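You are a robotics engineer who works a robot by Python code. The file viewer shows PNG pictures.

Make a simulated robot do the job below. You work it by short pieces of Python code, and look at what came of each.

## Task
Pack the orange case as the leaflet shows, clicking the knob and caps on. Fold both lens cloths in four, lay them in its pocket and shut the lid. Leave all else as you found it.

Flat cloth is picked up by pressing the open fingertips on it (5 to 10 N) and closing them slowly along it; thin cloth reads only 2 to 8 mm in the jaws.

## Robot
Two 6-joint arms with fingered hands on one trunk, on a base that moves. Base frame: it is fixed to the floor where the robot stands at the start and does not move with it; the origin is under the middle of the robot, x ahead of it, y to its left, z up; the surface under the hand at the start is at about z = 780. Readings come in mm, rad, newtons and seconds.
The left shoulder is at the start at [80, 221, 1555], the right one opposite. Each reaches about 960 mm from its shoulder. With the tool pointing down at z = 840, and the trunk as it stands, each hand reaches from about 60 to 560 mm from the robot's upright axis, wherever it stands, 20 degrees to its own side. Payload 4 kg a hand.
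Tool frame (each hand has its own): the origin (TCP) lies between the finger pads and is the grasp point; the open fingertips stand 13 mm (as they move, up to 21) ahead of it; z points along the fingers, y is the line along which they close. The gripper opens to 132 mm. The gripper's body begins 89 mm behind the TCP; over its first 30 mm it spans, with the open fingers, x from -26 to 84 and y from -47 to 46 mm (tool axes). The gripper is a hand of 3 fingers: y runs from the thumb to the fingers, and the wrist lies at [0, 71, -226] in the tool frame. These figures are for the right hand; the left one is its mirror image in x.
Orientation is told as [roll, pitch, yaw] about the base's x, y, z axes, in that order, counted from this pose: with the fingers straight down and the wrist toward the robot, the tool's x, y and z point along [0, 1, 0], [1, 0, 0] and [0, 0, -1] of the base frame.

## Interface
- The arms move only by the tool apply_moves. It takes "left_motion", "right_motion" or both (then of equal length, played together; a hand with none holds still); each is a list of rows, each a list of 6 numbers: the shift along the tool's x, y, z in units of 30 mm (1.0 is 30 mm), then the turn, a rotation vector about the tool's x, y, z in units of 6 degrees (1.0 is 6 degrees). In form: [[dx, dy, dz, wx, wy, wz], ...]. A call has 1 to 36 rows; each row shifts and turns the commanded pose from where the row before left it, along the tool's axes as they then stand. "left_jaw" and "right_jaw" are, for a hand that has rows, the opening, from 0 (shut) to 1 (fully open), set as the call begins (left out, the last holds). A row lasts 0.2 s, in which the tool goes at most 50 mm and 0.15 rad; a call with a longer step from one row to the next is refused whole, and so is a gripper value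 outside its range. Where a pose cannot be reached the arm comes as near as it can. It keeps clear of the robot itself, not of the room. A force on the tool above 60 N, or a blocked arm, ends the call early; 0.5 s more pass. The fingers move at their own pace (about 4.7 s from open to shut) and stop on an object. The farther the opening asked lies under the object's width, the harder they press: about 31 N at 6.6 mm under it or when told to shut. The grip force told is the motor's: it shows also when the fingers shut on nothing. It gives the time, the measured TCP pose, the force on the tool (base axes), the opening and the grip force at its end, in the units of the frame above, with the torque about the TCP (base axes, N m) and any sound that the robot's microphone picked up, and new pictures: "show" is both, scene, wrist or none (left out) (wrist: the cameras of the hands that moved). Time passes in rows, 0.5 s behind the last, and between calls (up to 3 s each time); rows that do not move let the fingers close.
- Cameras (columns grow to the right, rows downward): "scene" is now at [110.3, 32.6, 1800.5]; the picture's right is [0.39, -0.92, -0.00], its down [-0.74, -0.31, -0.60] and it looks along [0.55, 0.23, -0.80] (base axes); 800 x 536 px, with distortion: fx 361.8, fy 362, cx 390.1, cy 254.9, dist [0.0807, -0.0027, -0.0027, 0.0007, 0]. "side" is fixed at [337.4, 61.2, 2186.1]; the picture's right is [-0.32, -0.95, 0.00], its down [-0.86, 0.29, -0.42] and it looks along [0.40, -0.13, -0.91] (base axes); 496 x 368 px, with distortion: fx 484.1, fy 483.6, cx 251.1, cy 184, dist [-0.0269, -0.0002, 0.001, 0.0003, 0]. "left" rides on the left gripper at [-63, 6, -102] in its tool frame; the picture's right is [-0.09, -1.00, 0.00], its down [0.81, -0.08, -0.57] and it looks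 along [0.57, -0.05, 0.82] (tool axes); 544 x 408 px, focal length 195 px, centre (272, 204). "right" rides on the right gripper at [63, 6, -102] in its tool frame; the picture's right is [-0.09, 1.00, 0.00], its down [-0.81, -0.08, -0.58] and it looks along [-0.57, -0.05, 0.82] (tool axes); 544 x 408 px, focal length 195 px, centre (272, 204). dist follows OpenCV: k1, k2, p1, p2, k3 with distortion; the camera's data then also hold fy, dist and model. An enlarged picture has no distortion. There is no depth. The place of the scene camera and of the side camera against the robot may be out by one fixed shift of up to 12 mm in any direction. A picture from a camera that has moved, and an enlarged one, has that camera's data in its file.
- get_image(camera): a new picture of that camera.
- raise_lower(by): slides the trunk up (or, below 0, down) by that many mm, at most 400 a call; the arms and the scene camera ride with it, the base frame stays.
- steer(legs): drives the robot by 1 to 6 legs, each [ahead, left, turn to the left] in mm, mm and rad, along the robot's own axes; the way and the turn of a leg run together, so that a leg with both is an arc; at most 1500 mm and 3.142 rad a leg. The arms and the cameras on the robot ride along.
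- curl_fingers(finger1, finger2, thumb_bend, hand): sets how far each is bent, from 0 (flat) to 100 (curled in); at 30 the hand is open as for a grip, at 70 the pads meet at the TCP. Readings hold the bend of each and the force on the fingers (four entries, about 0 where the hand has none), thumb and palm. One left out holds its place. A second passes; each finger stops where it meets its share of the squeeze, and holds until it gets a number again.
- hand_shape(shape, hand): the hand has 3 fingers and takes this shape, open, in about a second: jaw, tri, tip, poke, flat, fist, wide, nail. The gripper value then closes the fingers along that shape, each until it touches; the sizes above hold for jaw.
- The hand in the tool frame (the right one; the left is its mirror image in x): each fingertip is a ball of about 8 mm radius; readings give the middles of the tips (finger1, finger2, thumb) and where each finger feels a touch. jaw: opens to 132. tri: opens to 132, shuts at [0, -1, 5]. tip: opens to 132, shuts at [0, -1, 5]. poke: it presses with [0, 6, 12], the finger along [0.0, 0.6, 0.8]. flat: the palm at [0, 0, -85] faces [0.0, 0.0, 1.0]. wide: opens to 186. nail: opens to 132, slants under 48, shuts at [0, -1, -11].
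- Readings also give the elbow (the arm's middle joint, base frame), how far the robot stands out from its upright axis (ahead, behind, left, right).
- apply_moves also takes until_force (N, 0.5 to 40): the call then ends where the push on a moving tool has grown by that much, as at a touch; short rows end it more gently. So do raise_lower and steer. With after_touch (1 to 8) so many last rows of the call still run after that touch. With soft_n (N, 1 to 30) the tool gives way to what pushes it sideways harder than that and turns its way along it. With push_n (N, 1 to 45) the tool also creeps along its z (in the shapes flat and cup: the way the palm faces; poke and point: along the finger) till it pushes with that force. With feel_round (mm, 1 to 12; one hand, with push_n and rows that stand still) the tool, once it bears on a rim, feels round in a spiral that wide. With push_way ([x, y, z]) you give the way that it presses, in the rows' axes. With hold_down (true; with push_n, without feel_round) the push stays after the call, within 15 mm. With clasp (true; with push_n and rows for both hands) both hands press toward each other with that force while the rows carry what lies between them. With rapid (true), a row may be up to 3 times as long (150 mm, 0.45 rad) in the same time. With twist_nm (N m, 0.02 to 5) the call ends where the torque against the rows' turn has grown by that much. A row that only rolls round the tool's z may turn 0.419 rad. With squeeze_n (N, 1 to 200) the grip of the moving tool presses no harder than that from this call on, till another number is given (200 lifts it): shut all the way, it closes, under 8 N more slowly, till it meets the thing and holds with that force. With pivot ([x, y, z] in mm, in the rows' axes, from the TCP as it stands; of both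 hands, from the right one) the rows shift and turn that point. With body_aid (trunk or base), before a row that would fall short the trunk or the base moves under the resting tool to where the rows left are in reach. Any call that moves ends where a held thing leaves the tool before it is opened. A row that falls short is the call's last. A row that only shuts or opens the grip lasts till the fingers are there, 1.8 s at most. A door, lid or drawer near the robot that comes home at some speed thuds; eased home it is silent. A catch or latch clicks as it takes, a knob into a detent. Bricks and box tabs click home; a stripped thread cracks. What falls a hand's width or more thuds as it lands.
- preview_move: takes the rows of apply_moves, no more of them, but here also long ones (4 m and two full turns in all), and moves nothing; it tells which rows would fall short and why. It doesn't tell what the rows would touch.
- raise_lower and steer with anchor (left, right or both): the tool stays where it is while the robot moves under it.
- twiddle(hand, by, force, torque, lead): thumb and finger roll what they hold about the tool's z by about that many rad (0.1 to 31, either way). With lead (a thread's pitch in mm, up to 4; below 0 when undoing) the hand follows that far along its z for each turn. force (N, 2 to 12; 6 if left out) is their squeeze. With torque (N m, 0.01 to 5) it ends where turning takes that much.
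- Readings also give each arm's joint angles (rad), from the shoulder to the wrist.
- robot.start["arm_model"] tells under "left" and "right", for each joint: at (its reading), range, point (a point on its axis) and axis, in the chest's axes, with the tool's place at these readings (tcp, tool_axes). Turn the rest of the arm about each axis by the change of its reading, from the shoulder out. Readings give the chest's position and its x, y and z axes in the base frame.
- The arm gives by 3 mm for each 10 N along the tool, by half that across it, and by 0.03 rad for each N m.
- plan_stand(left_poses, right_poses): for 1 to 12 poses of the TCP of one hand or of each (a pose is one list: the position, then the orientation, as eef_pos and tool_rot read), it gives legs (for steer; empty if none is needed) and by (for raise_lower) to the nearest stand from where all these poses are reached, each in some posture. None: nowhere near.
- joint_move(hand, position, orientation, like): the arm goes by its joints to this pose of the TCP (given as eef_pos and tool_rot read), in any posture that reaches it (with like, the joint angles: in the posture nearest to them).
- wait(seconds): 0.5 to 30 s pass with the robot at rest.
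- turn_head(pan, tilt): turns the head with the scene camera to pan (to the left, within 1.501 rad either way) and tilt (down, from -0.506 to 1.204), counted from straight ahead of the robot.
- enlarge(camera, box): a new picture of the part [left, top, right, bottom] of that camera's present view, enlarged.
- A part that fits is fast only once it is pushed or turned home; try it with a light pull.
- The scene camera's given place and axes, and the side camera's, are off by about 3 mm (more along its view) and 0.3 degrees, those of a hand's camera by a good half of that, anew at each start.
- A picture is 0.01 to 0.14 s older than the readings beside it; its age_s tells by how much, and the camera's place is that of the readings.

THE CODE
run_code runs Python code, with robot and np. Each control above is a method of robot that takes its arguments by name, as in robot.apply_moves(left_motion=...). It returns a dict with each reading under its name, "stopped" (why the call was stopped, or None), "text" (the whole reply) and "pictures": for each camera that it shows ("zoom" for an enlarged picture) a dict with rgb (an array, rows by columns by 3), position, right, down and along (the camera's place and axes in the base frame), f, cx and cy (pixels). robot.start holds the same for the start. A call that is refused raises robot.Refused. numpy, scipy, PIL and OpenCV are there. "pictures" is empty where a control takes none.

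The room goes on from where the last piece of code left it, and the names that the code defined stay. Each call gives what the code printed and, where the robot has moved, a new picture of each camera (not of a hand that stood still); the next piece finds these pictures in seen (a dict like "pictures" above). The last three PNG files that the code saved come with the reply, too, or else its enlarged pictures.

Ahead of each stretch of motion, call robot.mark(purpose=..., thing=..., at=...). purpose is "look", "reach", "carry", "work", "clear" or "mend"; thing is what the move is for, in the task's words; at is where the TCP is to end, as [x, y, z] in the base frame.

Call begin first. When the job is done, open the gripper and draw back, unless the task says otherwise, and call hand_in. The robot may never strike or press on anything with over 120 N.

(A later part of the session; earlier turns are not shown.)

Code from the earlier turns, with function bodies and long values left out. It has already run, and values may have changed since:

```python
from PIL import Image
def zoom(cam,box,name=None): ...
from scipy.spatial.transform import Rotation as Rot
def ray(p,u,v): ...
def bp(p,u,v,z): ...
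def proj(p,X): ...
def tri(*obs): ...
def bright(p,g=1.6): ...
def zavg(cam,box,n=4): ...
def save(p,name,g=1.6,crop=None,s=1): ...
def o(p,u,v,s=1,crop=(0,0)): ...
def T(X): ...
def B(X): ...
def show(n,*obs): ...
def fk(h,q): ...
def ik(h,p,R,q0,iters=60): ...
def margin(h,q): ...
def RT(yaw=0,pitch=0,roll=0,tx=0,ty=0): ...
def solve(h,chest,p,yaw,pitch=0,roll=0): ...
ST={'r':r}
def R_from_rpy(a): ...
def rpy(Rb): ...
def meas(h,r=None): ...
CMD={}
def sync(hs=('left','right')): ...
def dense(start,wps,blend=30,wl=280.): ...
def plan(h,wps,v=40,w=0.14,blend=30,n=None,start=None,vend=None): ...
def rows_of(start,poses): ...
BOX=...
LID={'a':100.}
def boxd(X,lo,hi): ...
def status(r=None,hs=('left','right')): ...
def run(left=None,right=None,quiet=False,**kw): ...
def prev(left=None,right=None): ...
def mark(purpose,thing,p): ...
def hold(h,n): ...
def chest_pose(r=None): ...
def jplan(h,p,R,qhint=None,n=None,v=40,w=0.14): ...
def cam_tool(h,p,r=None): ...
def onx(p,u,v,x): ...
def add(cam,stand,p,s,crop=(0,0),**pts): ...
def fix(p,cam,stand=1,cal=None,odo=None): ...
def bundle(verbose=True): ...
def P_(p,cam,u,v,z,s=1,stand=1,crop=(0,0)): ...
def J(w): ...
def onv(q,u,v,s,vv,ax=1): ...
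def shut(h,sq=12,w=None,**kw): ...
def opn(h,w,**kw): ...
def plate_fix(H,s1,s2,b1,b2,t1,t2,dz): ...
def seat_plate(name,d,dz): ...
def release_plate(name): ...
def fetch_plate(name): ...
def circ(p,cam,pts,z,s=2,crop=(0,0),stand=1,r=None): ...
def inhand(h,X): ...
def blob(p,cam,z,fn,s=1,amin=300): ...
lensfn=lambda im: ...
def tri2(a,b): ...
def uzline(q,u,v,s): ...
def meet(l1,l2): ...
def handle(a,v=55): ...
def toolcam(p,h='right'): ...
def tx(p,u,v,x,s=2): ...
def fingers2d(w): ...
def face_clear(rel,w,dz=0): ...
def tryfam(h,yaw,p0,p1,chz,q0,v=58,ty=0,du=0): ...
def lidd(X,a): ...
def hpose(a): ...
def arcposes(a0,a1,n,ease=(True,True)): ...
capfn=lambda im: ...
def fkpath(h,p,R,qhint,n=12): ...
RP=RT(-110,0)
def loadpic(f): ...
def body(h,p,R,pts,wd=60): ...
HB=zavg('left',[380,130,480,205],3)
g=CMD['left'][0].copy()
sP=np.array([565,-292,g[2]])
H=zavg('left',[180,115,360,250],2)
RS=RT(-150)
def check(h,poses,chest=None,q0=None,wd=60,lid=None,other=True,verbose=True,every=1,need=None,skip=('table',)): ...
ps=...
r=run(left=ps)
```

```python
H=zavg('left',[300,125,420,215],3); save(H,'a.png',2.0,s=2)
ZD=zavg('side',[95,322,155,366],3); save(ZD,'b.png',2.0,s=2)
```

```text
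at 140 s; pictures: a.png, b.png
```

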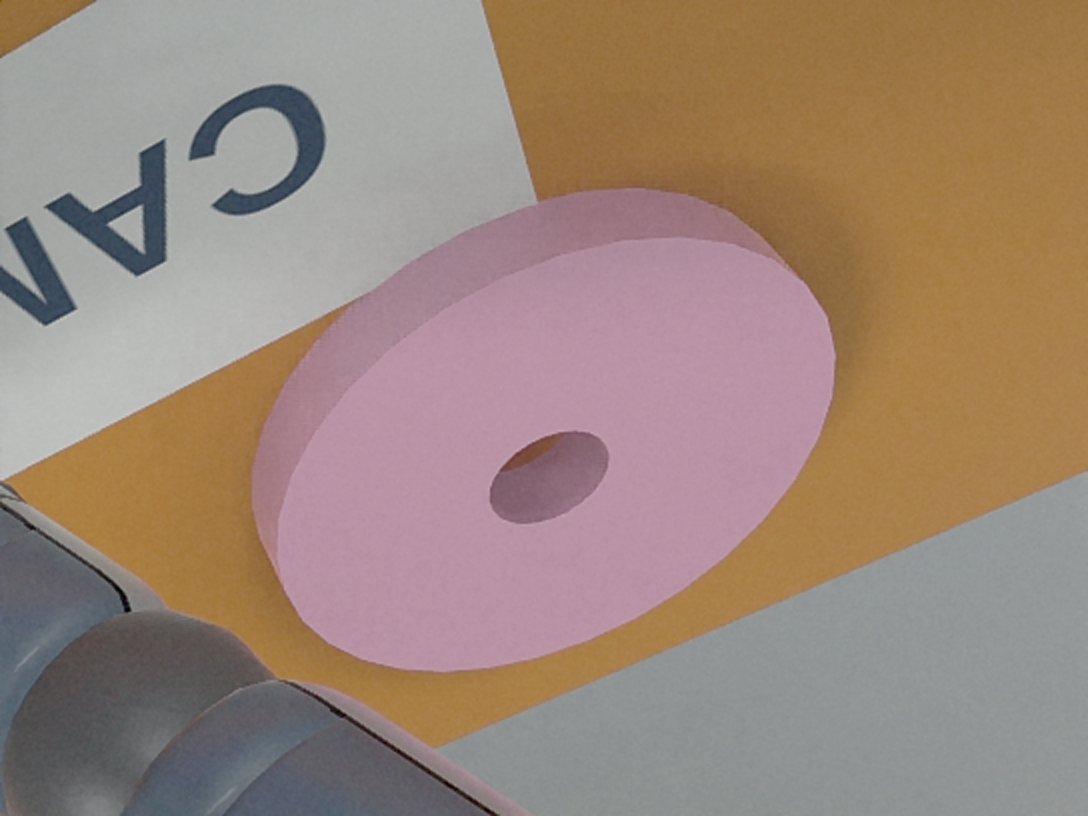

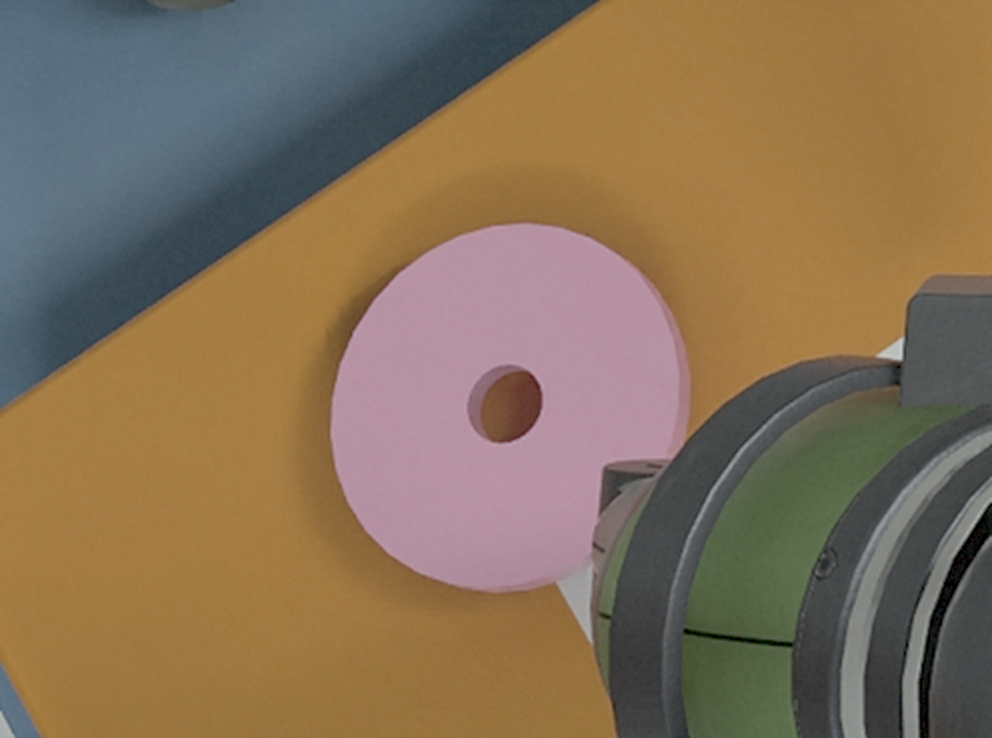

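```python
X,e=tri2((H,'left',1,549,477,2),(ZD,'side',1,505,404,2)); print(X,e)
pts=[(277,540),(330,410),(480,287),(660,237),(780,258),(835,360),(770,510),(620,625),(440,672),(310,630)]
c=circ(H,'left',pts,X[2]); c=circ(H,'left',pts,913.)
RP2=RT(-140); gP=np.r_[c[:2],921.]-RP2@[0,1.5,0]-RP2@[-0.8,0,0]
ps=plan('left',[(gP+[-12,-10,34],RT(-137,3)),(gP+[0,0,20],RP2)],v=25,blend=20); check('left',ps,wd=68,need=5)
mark('mend','pink disc',gP)
r=run(left=ps,left_jaw=J(68))
H=zavg('left',[180,115,360,250],3); save(H,'a.png',2.0,s=2)
```

```text
[629.18 135.79 915.01] [0.7, 0.7]
centre [629.2  135.04] dia 51.42 res 0.26 z 915.0053069523144
centre [631.5  135.43] dia 52.28 res 0.27 z 913.0
left 6 rows; ikerr 0.0 margin 0.35 dq 0.1 {'shelf': (17, 'wrist'), 'brk2': (28, 'wrist'), 'lid': (20, 'tip')} q [-0.07  0.29  0.    1.88 -0.46 -1.63 -2.54]
left at [632.74 136.22 941.5 ] cmd-err [-0.42  0.44  0.5 ] [-0.16  0.01 -0.09] F [-0.39 -0.61 -0.6 ] w 68.0 g 0.1
t 141.8 chest z 1349.9 stopped: None ["left joints allow a turn about the tool's z of: [0.524, -0.698]"]
at 142 s; pictures: scene, left, side, a.png
```

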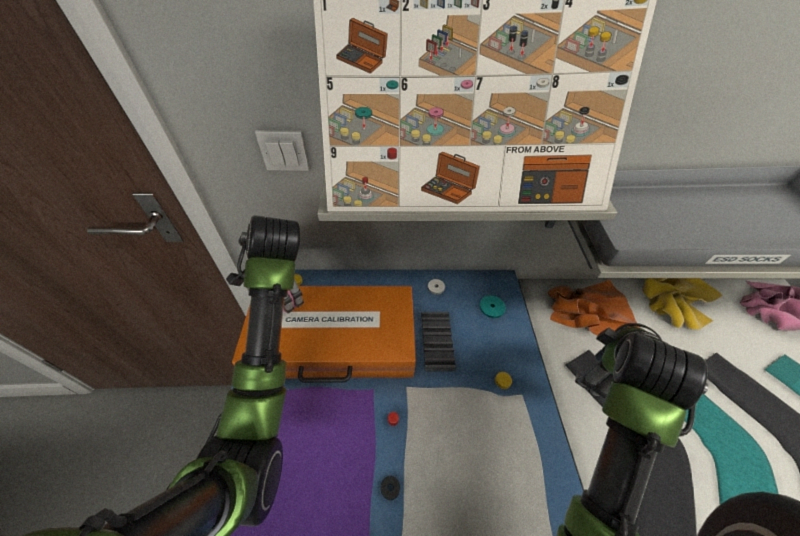

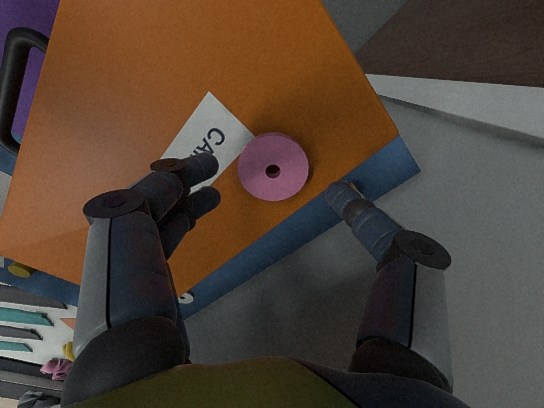

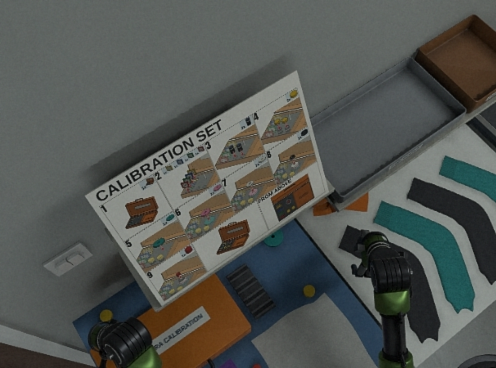

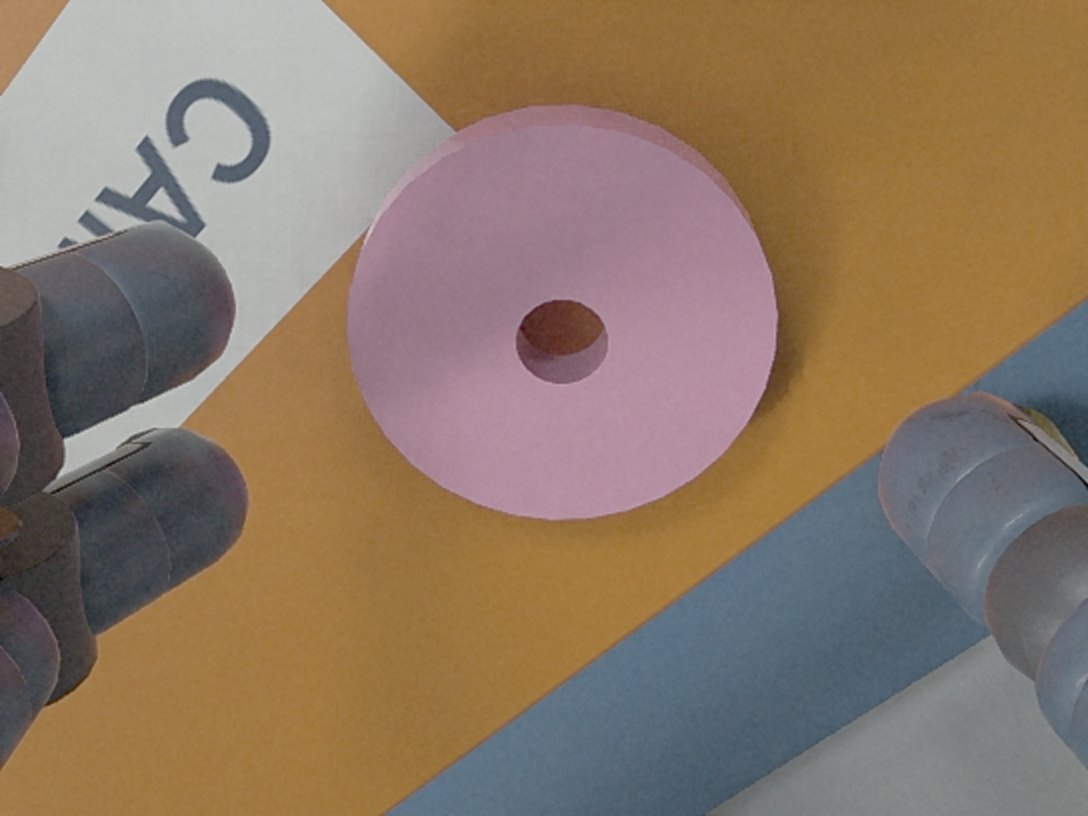

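```python
c=circ(H,'left',[(347,325),(778,320),(560,125),(560,520),(410,460),(715,460)],913.)
p,R=meas('left'); e=p-CMD['left'][0]
g=np.r_[c[:2],914.]-RP2@[0,1.2,0]
r=run(left=plan('left',[(g-e+[0,0,14],RP2),(g-e,RP2)],v=5,blend=0),until_force=3)
z0=meas('left')[0][2]
r=run(left=hold('left',6),left_jaw=0.0,squeeze_n=7,push_n=7)
print(z0,r.get('left_touch'),r['left_finger forces'],r['left_fingertips'])
H=zavg('left',[180,115,360,250],3); save(H,'a.png',2.0,s=2)
```

```text
centre [633.29 137.16] dia 51.93 res 0.13 z 913.0
left at [634.57 137.44 917.3 ] cmd-err [-0.06 -0.05  3.8 ] [-0.21 -0.02 -0.09] F [ 0.2  -0.37  0.3 ] w 68.4 g 0.0
t 144.1 chest z 1349.8 stopped: stopped in row 8 (left hand): the force on the tool changed by as much as was asked; the commanded pose now lies on the row's line, as far along as the tool got ["left joints allow a turn about the tool's z of: [0.524, -0.873]", "stopped in row 8 (left hand): the force on the tool changed by as much as was asked; the commanded pose now lies on the row's line, as far along as the tool got"]
left at [634.6  137.54 917.  ] cmd-err [ 0.03  0.1  -0.3 ] [-0.09 -0.07  0.  ] F [-0.41  0.02  6.5 ] w 45.2 g 6.8
t 146.6 chest z 1349.9 stopped: None ["left joints allow a turn about the tool's z of: [0.524, -0.873]"]
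917.3 [[-11.7, 27.2, 9.9], [11.1, 27.4, 8.8], [-0.5, -26.0, 6.0]] [4.7, 5.9, 0.1, 0.0, 7.3, 0.1] [[-12.0, 30.5, 4.6], [12.1, 31.3, 5.0], [0.1, -31.1, 4.8]]
at 147 s; pictures: scene, left, side, a.png
```

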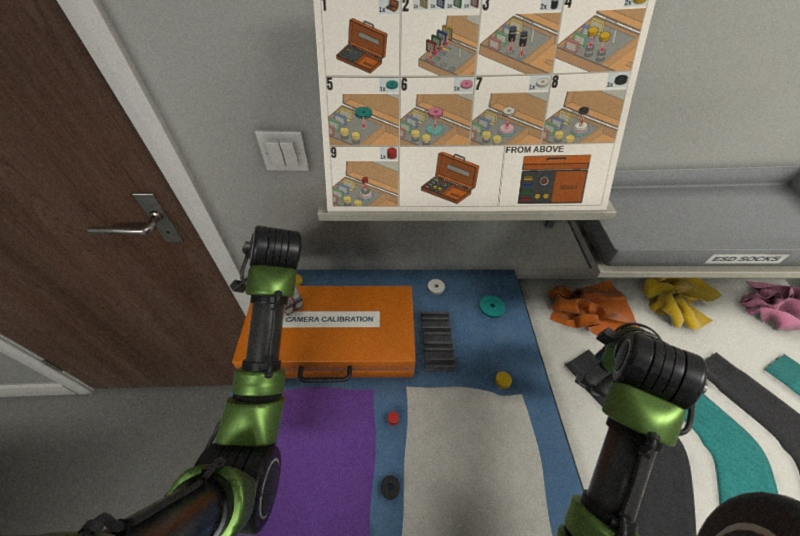

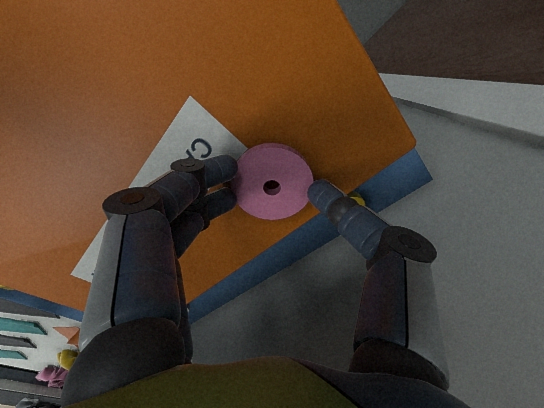

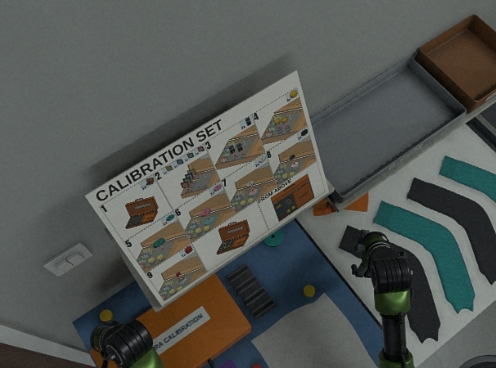

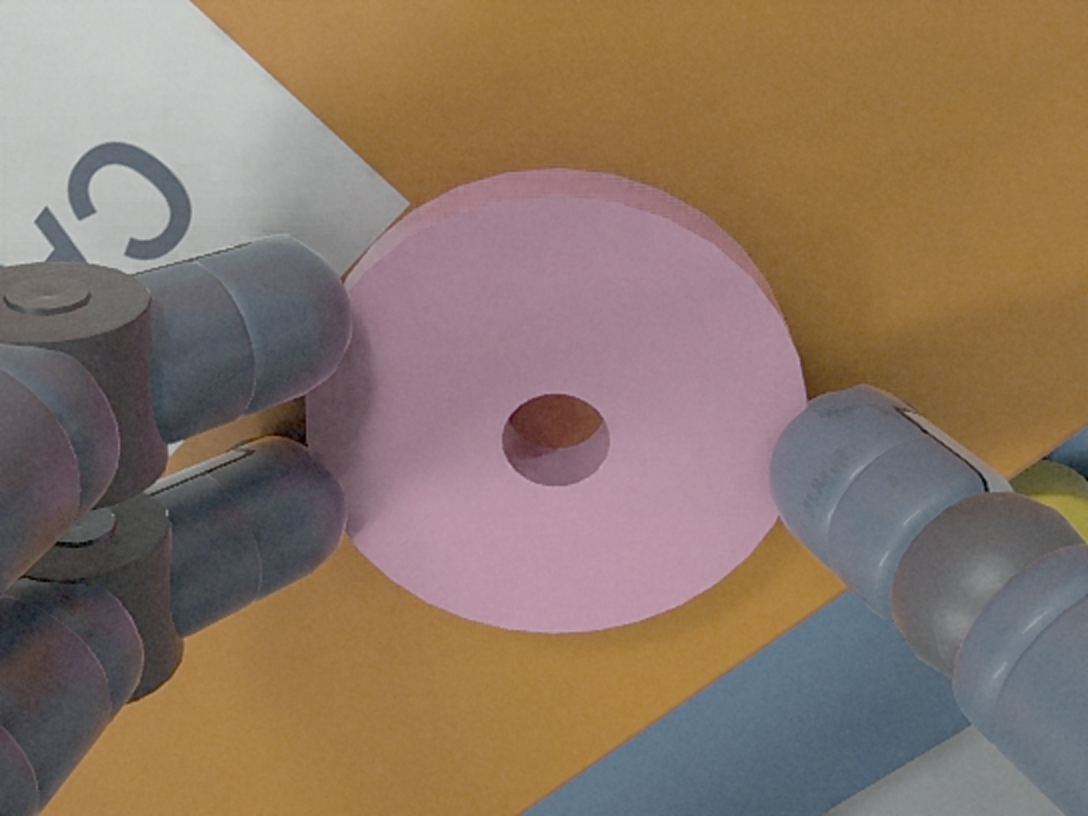

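```python
def disc_px(cam,fn,box=[200,130,340,235]):
    "size and place of the held disc's top in the hand picture (hole as the marker)"
    p=zavg(cam,box,3); return p
g=CMD['left'][0].copy(); mark('mend','pink disc',sP)
r=run(left=plan('left',[(g+[0,0,14],RP2)],v=7),squeeze_n=3); print(r.get('left_touch'),r['left_finger forces'])
Ha=disc_px('left',None)
ps=plan('left',[(np.array([560,60,g[2]+14]),RT(-143))],v=22); check('left',ps,wd=50,need=5,skip=('table','lid'))
r=run(left=ps); print(r.get('left_touch'),r['left_finger forces'])
Hb=disc_px('left',None)
Image.fromarray(np.hstack([bright(Ha,2),bright(Hb,2)])).resize((1632,612),Image.LANCZOS).save('a.png')
```

```text
left at [634.44 137.69 927.3 ] cmd-err [-0.16  0.15 -3.7 ] [ 0.32 -0.03 -0.09] F [-0.43 -0.39 -0.6 ] w 45.2 g 3.8
t 147.9 chest z 1349.9 stopped: None ["left joints allow a turn about the tool's z of: [0.524, -0.698]"]
[[-8.2, 24.4, 6.8], [11.1, 25.7, 7.6], [1.2, -25.0, 6.9]] [1.4, 2.1, 0.0, 0.1, 3.3, 0.0]
left 7 rows; ikerr 0.0 margin 0.29 dq 0.04 {'shelf': (18, 'wrist'), 'brk2': (26, 'wrist'), 'lid': (10, 'tip')} q [-0.27  0.13  0.    2.07 -0.54 -1.71 -2.44]
left at [559.47  60.55 927.3 ] cmd-err [-0.53  0.55 -3.7 ] [0.14 0.1  0.1 ] F [ 0.7  -0.11 -1.6 ] w 45.6 g 2.7
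t 149.7 chest z 1349.9 stopped: None ["left joints allow a turn about the tool's z of: [0.524, -0.524]"]
[[-7.7, 25.2, 6.6], [11.4, 24.8, 6.9], [0.9, -25.2, 6.7]] [1.2, 2.2, 0.2, 0.0, 3.3, 0.0]
at 150 s; pictures: scene, left, side, a.png
```

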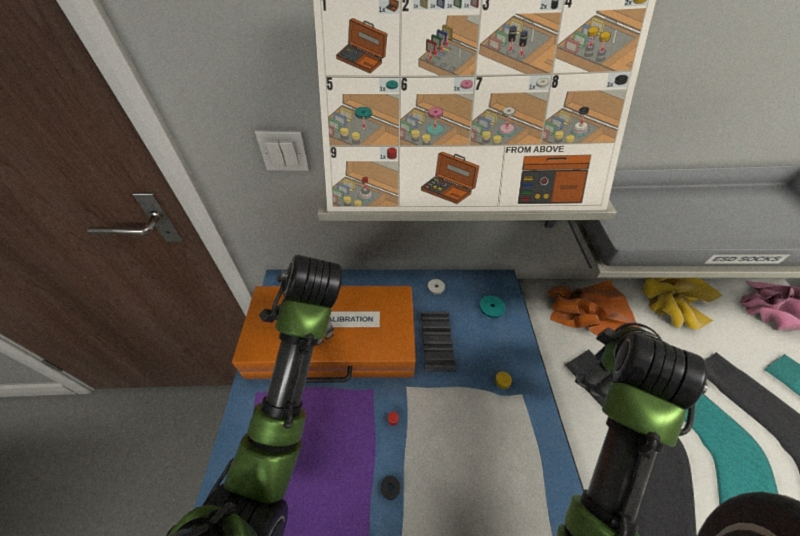

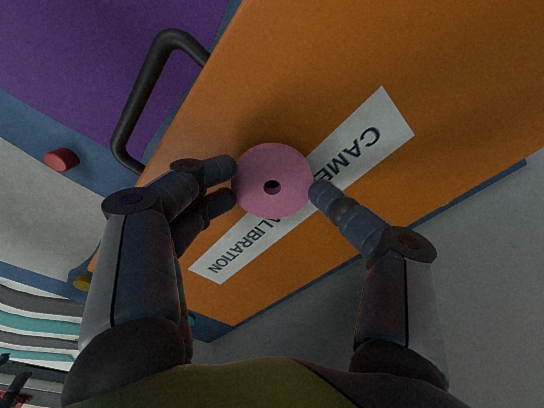

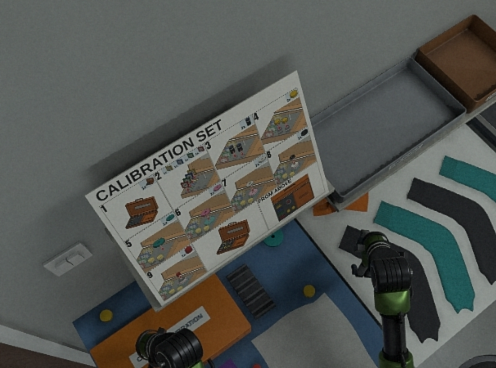

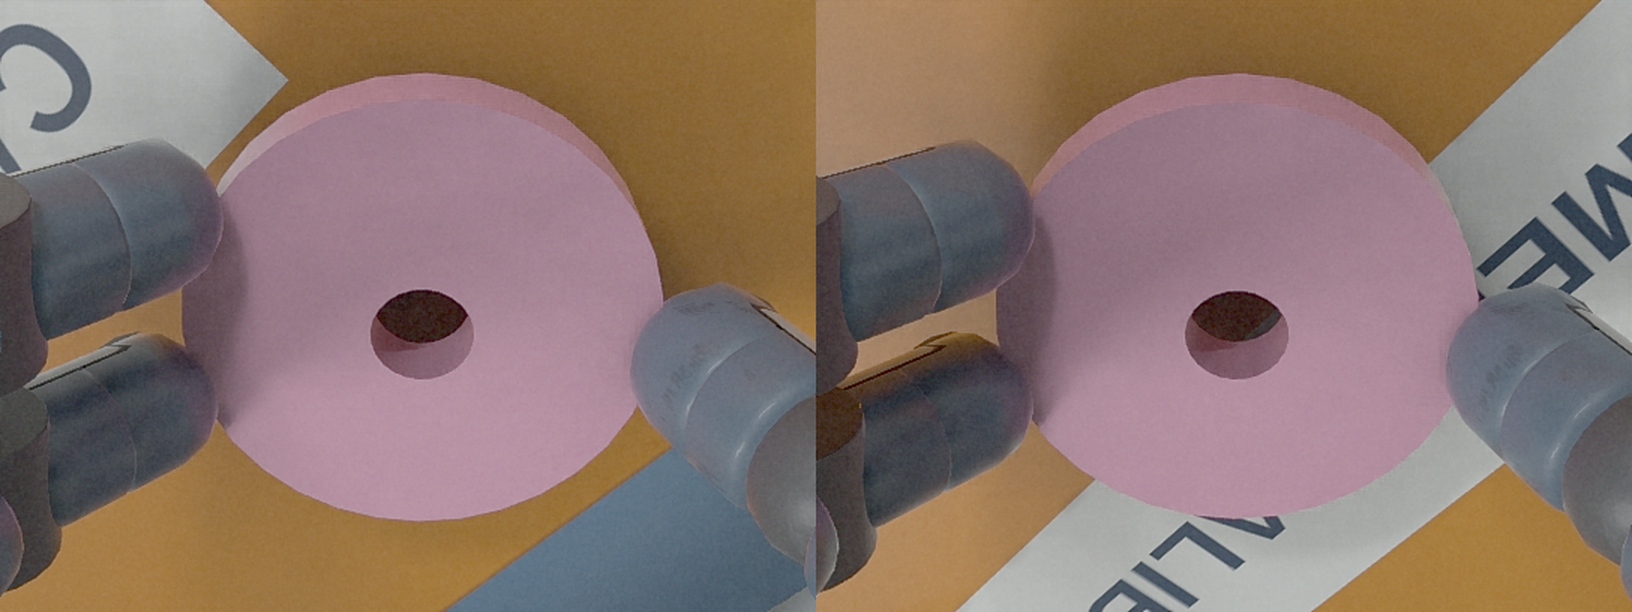

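```python
sync(['left']); z=CMD['left'][0][2]; sP=np.array([565,-292,835.])
ps=plan('left',[(np.array([556,-222,z+2]),RT(-148)),(sP+[0,0,32],RS),(sP+[0,0,5],RS)],v=36,blend=40); check('left',ps,wd=50,need=8,skip=('table',))
r=run(left=ps); assert r['left_gripper_width']>40
r=run(left=plan('left',[(sP+[0,0,-4],RS)],v=4),until_force=3); print(r.get('left_touch'),r['left_finger forces'])
Hb=disc_px('left',None); save(Hb,'a.png',2,s=1.5)
```

```text
left 13 rows; ikerr 0.0 margin 0.2 dq 0.15 {'table': (7, 'tip'), 'shelf': (36, 'wrist'), 'lid': (8, 'tip')} q [-0.88  0.58  0.    1.12 -0.68 -1.57 -1.78]
left at [ 565.14 -292.96  839.5 ] cmd-err [ 0.14 -0.96 -0.5 ] [ 0.16 -0.04  0.11] F [ 0.34 -0.94 -0.1 ] w 45.6 g 3.0
t 153.2 chest z 1349.9 stopped: None ["left joints allow a turn about the tool's z of: [1.047, -1.396]"]
left at [ 566.11 -292.84  835.  ] cmd-err [ 1.11 -0.84  4.  ] [ 0.16 -0.04  0.11] F [ 0.16 -0.15  0.  ] w 46.0 g 3.2
t 154.6 chest z 1349.8 stopped: stopped in row 4 (left hand): the force on the tool changed by as much as was asked; the commanded pose now lies on the row's line, as far along as the tool got ["left joints allow a turn about the tool's z of: [1.047, -1.396]", "stopped in row 4 (left hand): the force on the tool changed by as much as was asked; the commanded pose now lies on the row's line, as far along as the tool got"]
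[[-8.2, 24.4, 6.3], [11.4, 25.4, 5.6], [1.2, -24.8, 7.1]] [1.0, 2.2, 0.0, 0.1, 3.4, 0.0]
at 155 s; pictures: scene, left, side, a.png
```

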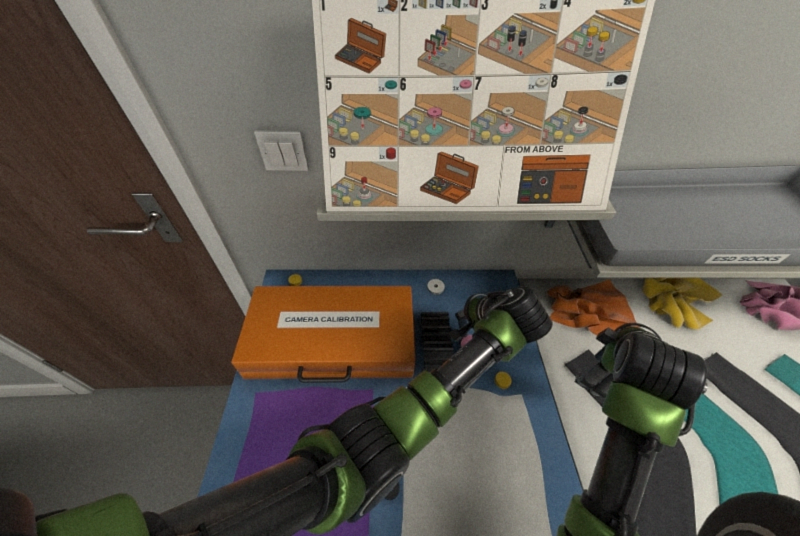

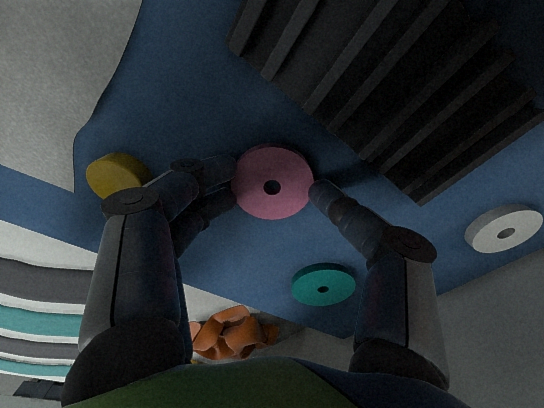

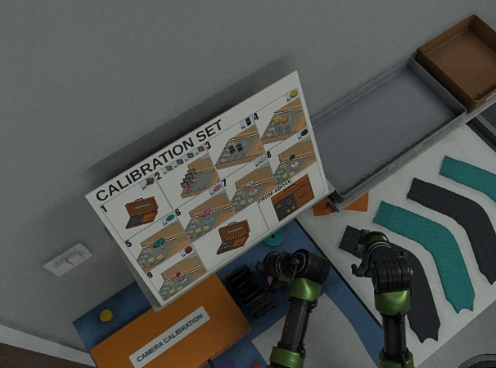

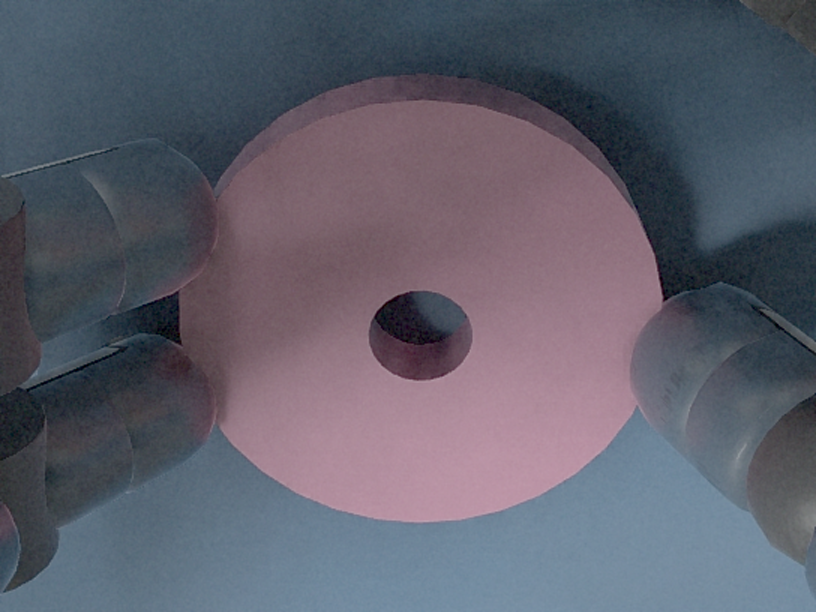

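```python
HT=zavg('left',[270,245,380,327],3); 
p=CMD['left'][0]; RB=RT(-106,3); gB=np.array([754.,152.5,835.])
ps=plan('left',[(p+[0,0,60],RS),(np.array([552,-215,945]),RT(-146,6)),(np.array([570,100,952]),RT(-125,12)),(np.array([700,160,950]),RT(-110,14)),(np.array([745,156,915]),RT(-106,7)),(gB+[0,0,40],RB),(gB+[0,0,20],RB)],blend=40)
check('left',ps,wd=54,need=8)
mark('clear','pink disc',p+[0,0,60]); opn('left',60,quiet=True)
mark('reach','cap',gB); run(left=ps[:2],quiet=True); r=run(left=ps[2:],left_jaw=J(46))
H=zavg('left',[200,120,340,225],3); save(H,'a.png',2,s=2)
```

```text
left 20 rows; ikerr 0.0 margin 0.19 dq 0.24 {'wall': (18, 'palm'), 'table': (21, 'tip'), 'shelf': (19, 'wrist'), 'switch': (28, 'wrist'), 'doorframe': (24, 'finger'), 'brk2': (22, 'wrist'), 'lid': (21, 'tip')} q [-0.06  0.61  0.    1.11 -0.68 -1.5  -1.8 ]
left at [754.22 153.55 854.7 ] cmd-err [ 0.22  1.05 -0.3 ] [-0.14  0.   -0.13] F [ 0.2  -0.37 -0.3 ] w 47.2 g 0.0
t 161.0 chest z 1349.9 stopped: None ["left joints allow a turn about the tool's z of: [1.047, -1.396]"]
at 161 s; pictures: scene, left, side, a.png
```

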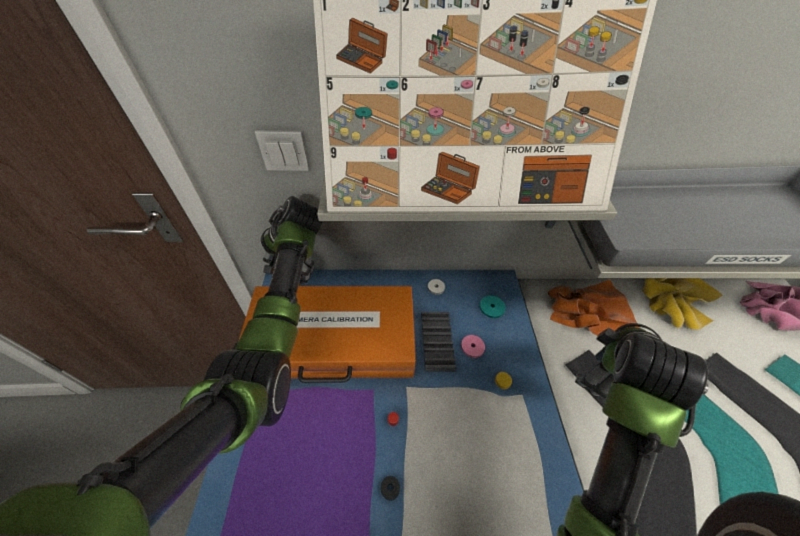

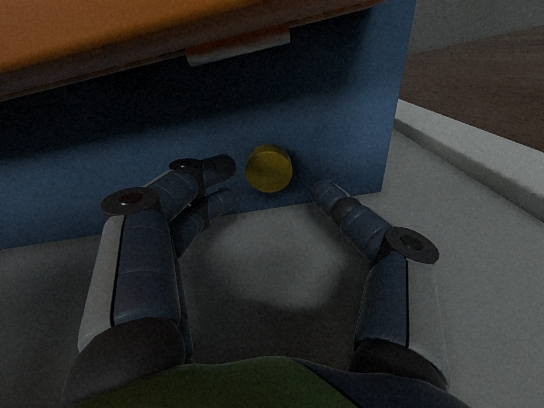

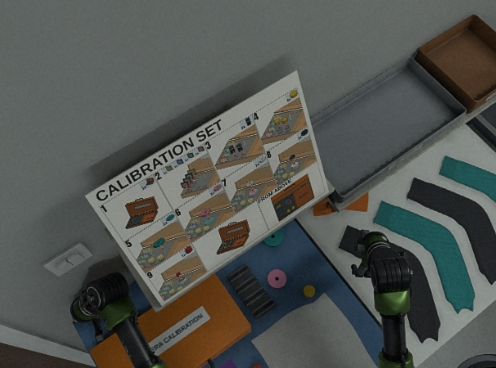

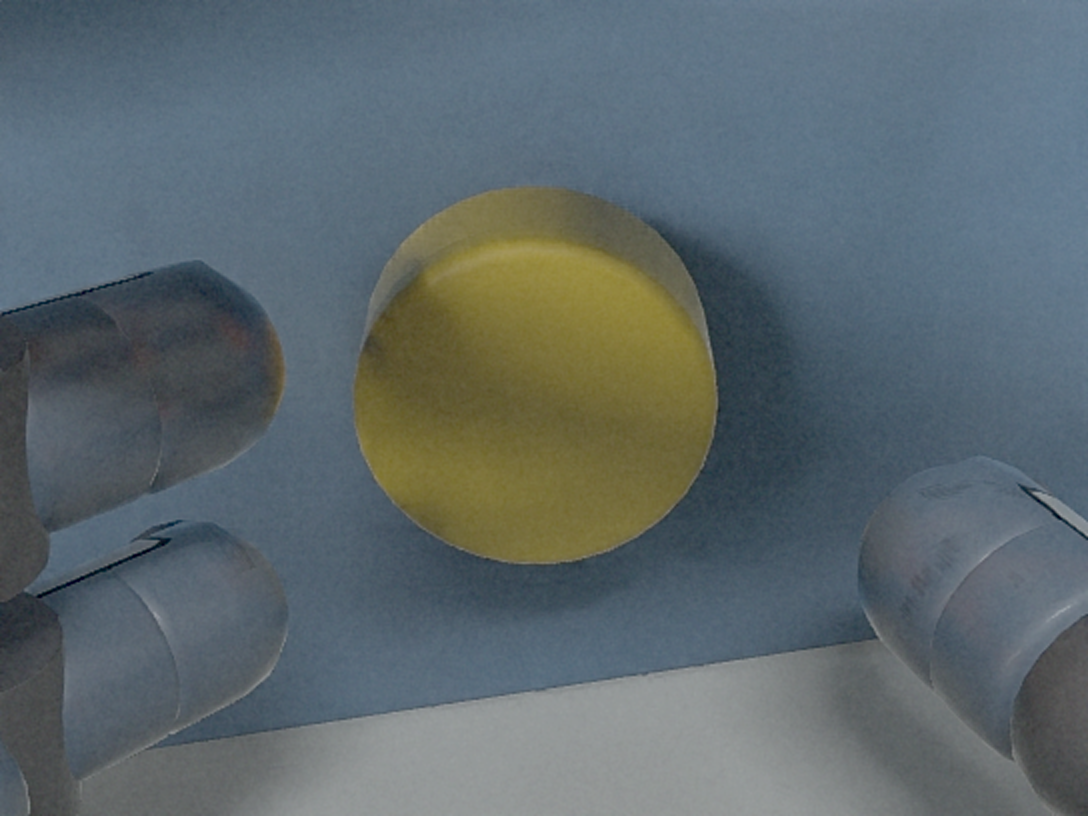

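```python
c=circ(H,'left',[(353,400),(718,398),(535,565),(410,520),(665,520)],829.5)
p,R=meas('left'); e=p-CMD['left'][0]
g=np.r_[c[:2],832.]-RB@[0,1.5,4]*[1,1,0]
r=run(left=plan('left',[(g-e+[0,0,12],RB),(g-e,RB)],v=5,blend=0),until_force=3)
r=shut('left',7); print(r.get('left_touch'),r['left_finger forces'],r['left_fingertips'])
assert 22<r['left_gripper_width']<34
zB=meas('left')[0][2]; HcB=zavg('left',[200,130,340,235],3); save(HcB,'a.png',2,s=2)
g=CMD['left'][0]; RB2=Rot.from_euler('z',-14,degrees=True).as_matrix()@RB
waitL=np.array([590,370,930.])
psL=plan('left',[(g+[0,0,40],RB),(np.array([738,215,915]),RT(-108,5)),(np.array([690,290,935]),RT(-112,5)),(waitL,RB2)],blend=40); q=check('left',psL,wd=30)
```

```text
centre [755.03 151.69] dia 33.74 res 0.09 z 829.5
left at [755.44 153.08 836.  ] cmd-err [0.43 1.   3.7 ] [-0.22  0.14 -0.13] F [ 0.88 -0.89  1.1 ] w 47.2 g 0.0
t 163.0 chest z 1349.8 stopped: stopped in row 7 (left hand): the force on the tool changed by as much as was asked; the commanded pose now lies on the row's line, as far along as the tool got ["left joints allow a turn about the tool's z of: [1.047, -1.047]", "stopped in row 7 (left hand): the force on the tool changed by as much as was asked; the commanded pose now lies on the row's line, as far along as the tool got"]
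left at [755.26 152.5  835.7 ] cmd-err [-0.17 -0.57 -0.3 ] [ 0.08 -0.14 -0.  ] F [ 0.24 -0.59  1.2 ] w 27.2 g 6.9
t 165.4 chest z 1349.9 stopped: None ["left joints allow a turn about the tool's z of: [1.047, -1.047]"]
[[-10.7, 18.2, 8.3], [7.8, 15.1, 4.7], [-1.4, -14.7, 4.1]] [5.8, 2.8, 0.0, 0.1, 6.7, 0.1] [[-12.7, 21.6, 5.1], [11.8, 20.2, 4.7], [-0.4, -21.1, 4.0]]
left 10 rows; ikerr 0.0 margin 0.4 dq 0.12 {'wall': (17, 'palm'), 'table': (22, 'tip'), 'switch': (25, 'wrist'), 'doorhandle': (17, 'palm'), 'doorframe': (12, 'finger'), 'lid': (23, 'tip')} q [ 0.43  0.29  0.    1.85 -0.35 -1.51 -2.61]
at 165 s; pictures: scene, left, side, a.png
```

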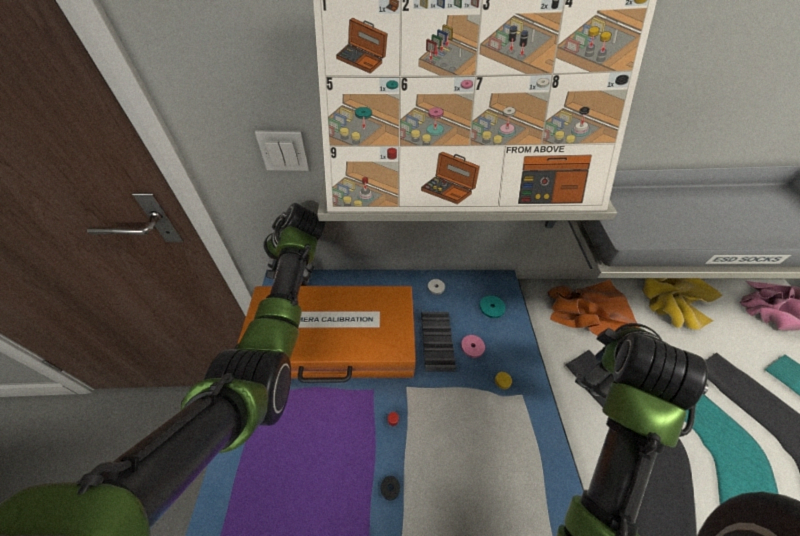

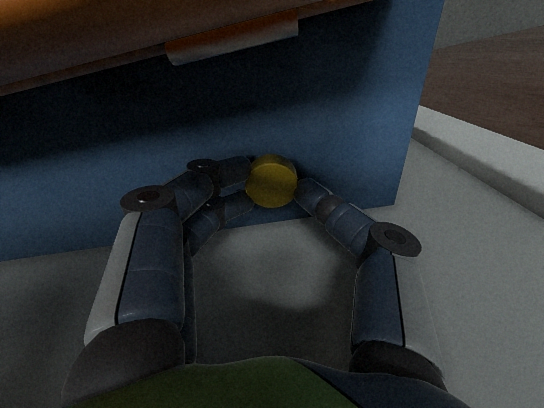

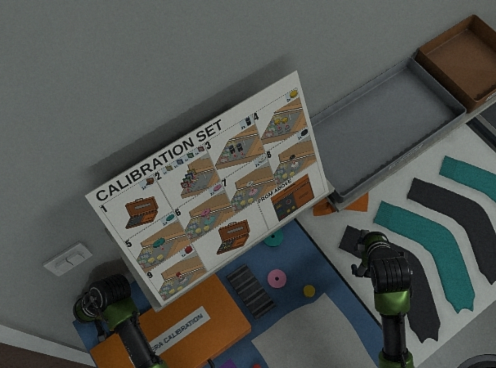

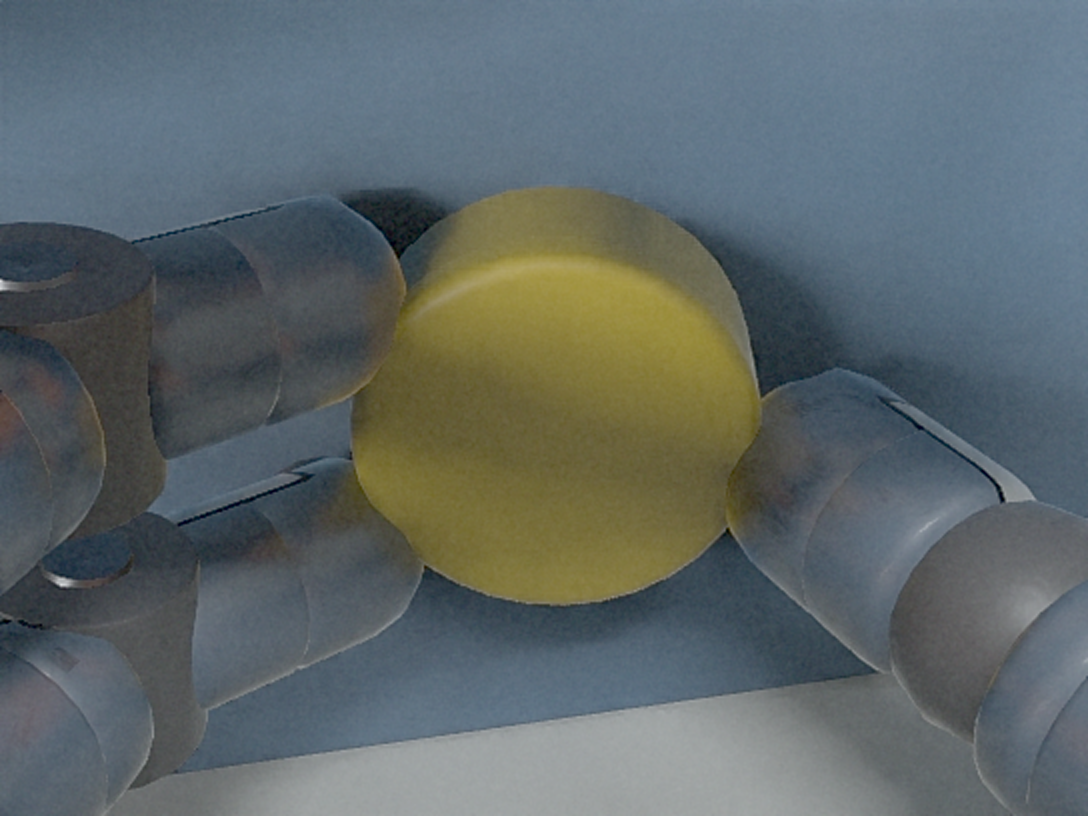

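```python
waitL=np.array([570,385,930.])
psL=plan('left',[(g+[0,0,40],RB),(np.array([738,172,925]),RT(-107,4)),(np.array([680,225,945]),RT(-112,4)),(waitL,RB2)],blend=40,v=34); qL=check('left',psL,wd=30,need=8)
gh,Rh=hpose(-0.8); pre=gh-24*Rh[:,2]
wr=[(np.array([440,-250,940]),RT(165,25,ty=-2)),(gh-62*Rh[:,2]+[0,-25,0],Rh),(pre,Rh)]
psR=plan('right',wr,blend=50,n=len(psL)+5); check('right',psR,wd=26,need=5,skip=('table','other'))
print(np.array([x for x,_ in psR]).round()); prev(psL,psR)
```

```text
left 13 rows; ikerr 0.0 margin 0.35 dq 0.13 {'wall': (17, 'palm'), 'table': (18, 'tip'), 'switch': (23, 'wrist'), 'doorframe': (23, 'finger'), 'lid': (15, 'tip')} q [ 0.48  0.26  0.    1.89 -0.32 -1.51 -2.65]
right 18 rows; ikerr 0.0 margin 0.02 dq 0.18 {'lid': (14, 'tip'), 'other': (16, 'palm')} q [-1.31 -0.05  0.    1.81 -1.46 -1.26 -1.73]
[[ 468. -473.  926.]
 [ 464. -440.  928.]
 [ 460. -406.  930.]
 [ 455. -373.  932.]
 [ 451. -340.  934.]
 [ 447. -306.  936.]
 [ 443. -273.  939.]
 [ 439. -239.  939.]
 [ 436. -206.  938.]
 [ 432. -172.  936.]
 [ 429. -139.  934.]
 [ 425. -105.  932.]
 [ 422.  -72.  930.]
 [ 418.  -38.  929.]
 [ 415.   -5.  927.]
 [ 419.   27.  919.]
 [ 433.   44.  906.]
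 [ 440.   51.  900.]]
every row is in reach
left fingertips at the last pose, as now bent (base frame): [[417.0, 513.0, 924.0], [440.0, 510.0, 925.0], [438.0, 553.0, 926.0]]
right fingertips at the last pose, as now bent (base frame): [[393.0, 160.0, 869.0], [385.0, 182.0, 872.0], [427.0, 183.0, 916.0]]
at 165 s; pictures: scene, side
```

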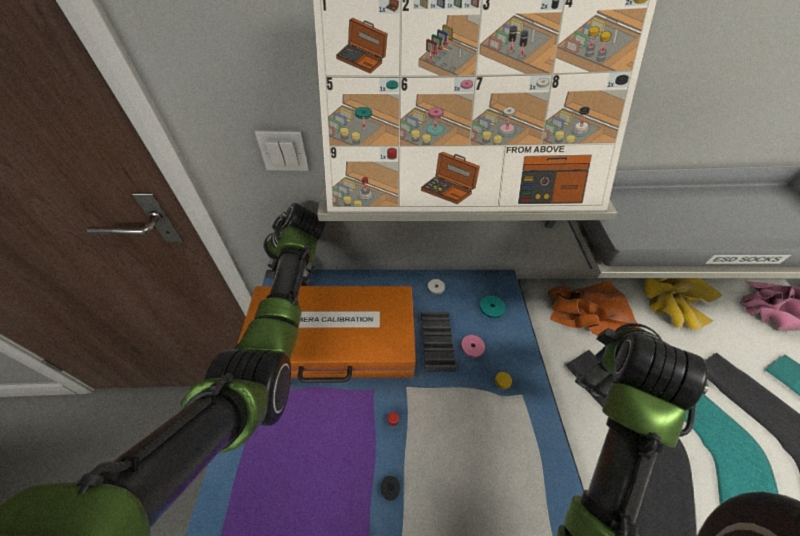

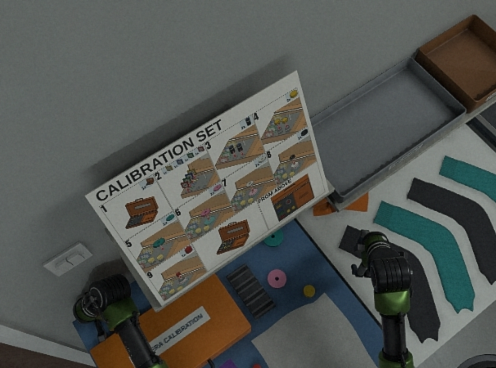

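```python
mark('reach','lid',gh)
r=run(psL,psR,right_jaw=J(23)); print(r.get('left_touch'),r['left_finger forces'])
Hc=zavg('left',[200,130,340,235],3); save(Hc,'a.png',2,s=2)
H=zavg('right',[150,90,390,270],3); save(H,'b.png',2.0,s=1.5); print(proj(fix(H,'right'),[handle(-0.8,v) for v in (20,40,60,72)])*1.5)
```

```text
left at [569.28 383.45 928.9 ] cmd-err [-0.72 -1.55 -1.1 ] [ 0.31 -0.22  0.06] F [-0.17 -0.57 -1.2 ] w 25.6 g 7.8
right at [438.23  50.57 896.1 ] cmd-err [-1.74 -0.12 -3.58] [-0.27 -0.16  0.31] F [-1.09 -0.82  3.2 ] w 23.2 g 0.0
t 170.1 chest z 1349.9 stopped: None ["left joints allow a turn about the tool's z of: [0.349, -1.047]", "right joints allow a turn about the tool's z of: [0.524, -0.873]"]
[[-9.1, 15.9, 5.8], [7.2, 15.3, 4.5], [-0.5, -14.6, 4.1]] [3.8, 2.9, 0.0, 0.0, 6.2, 0.0]
[[372.25 128.51]
 [385.   230.16]
 [395.49 313.75]
 [400.93 357.15]]
at 170 s; pictures: scene, right, left, side, a.png, b.png
```

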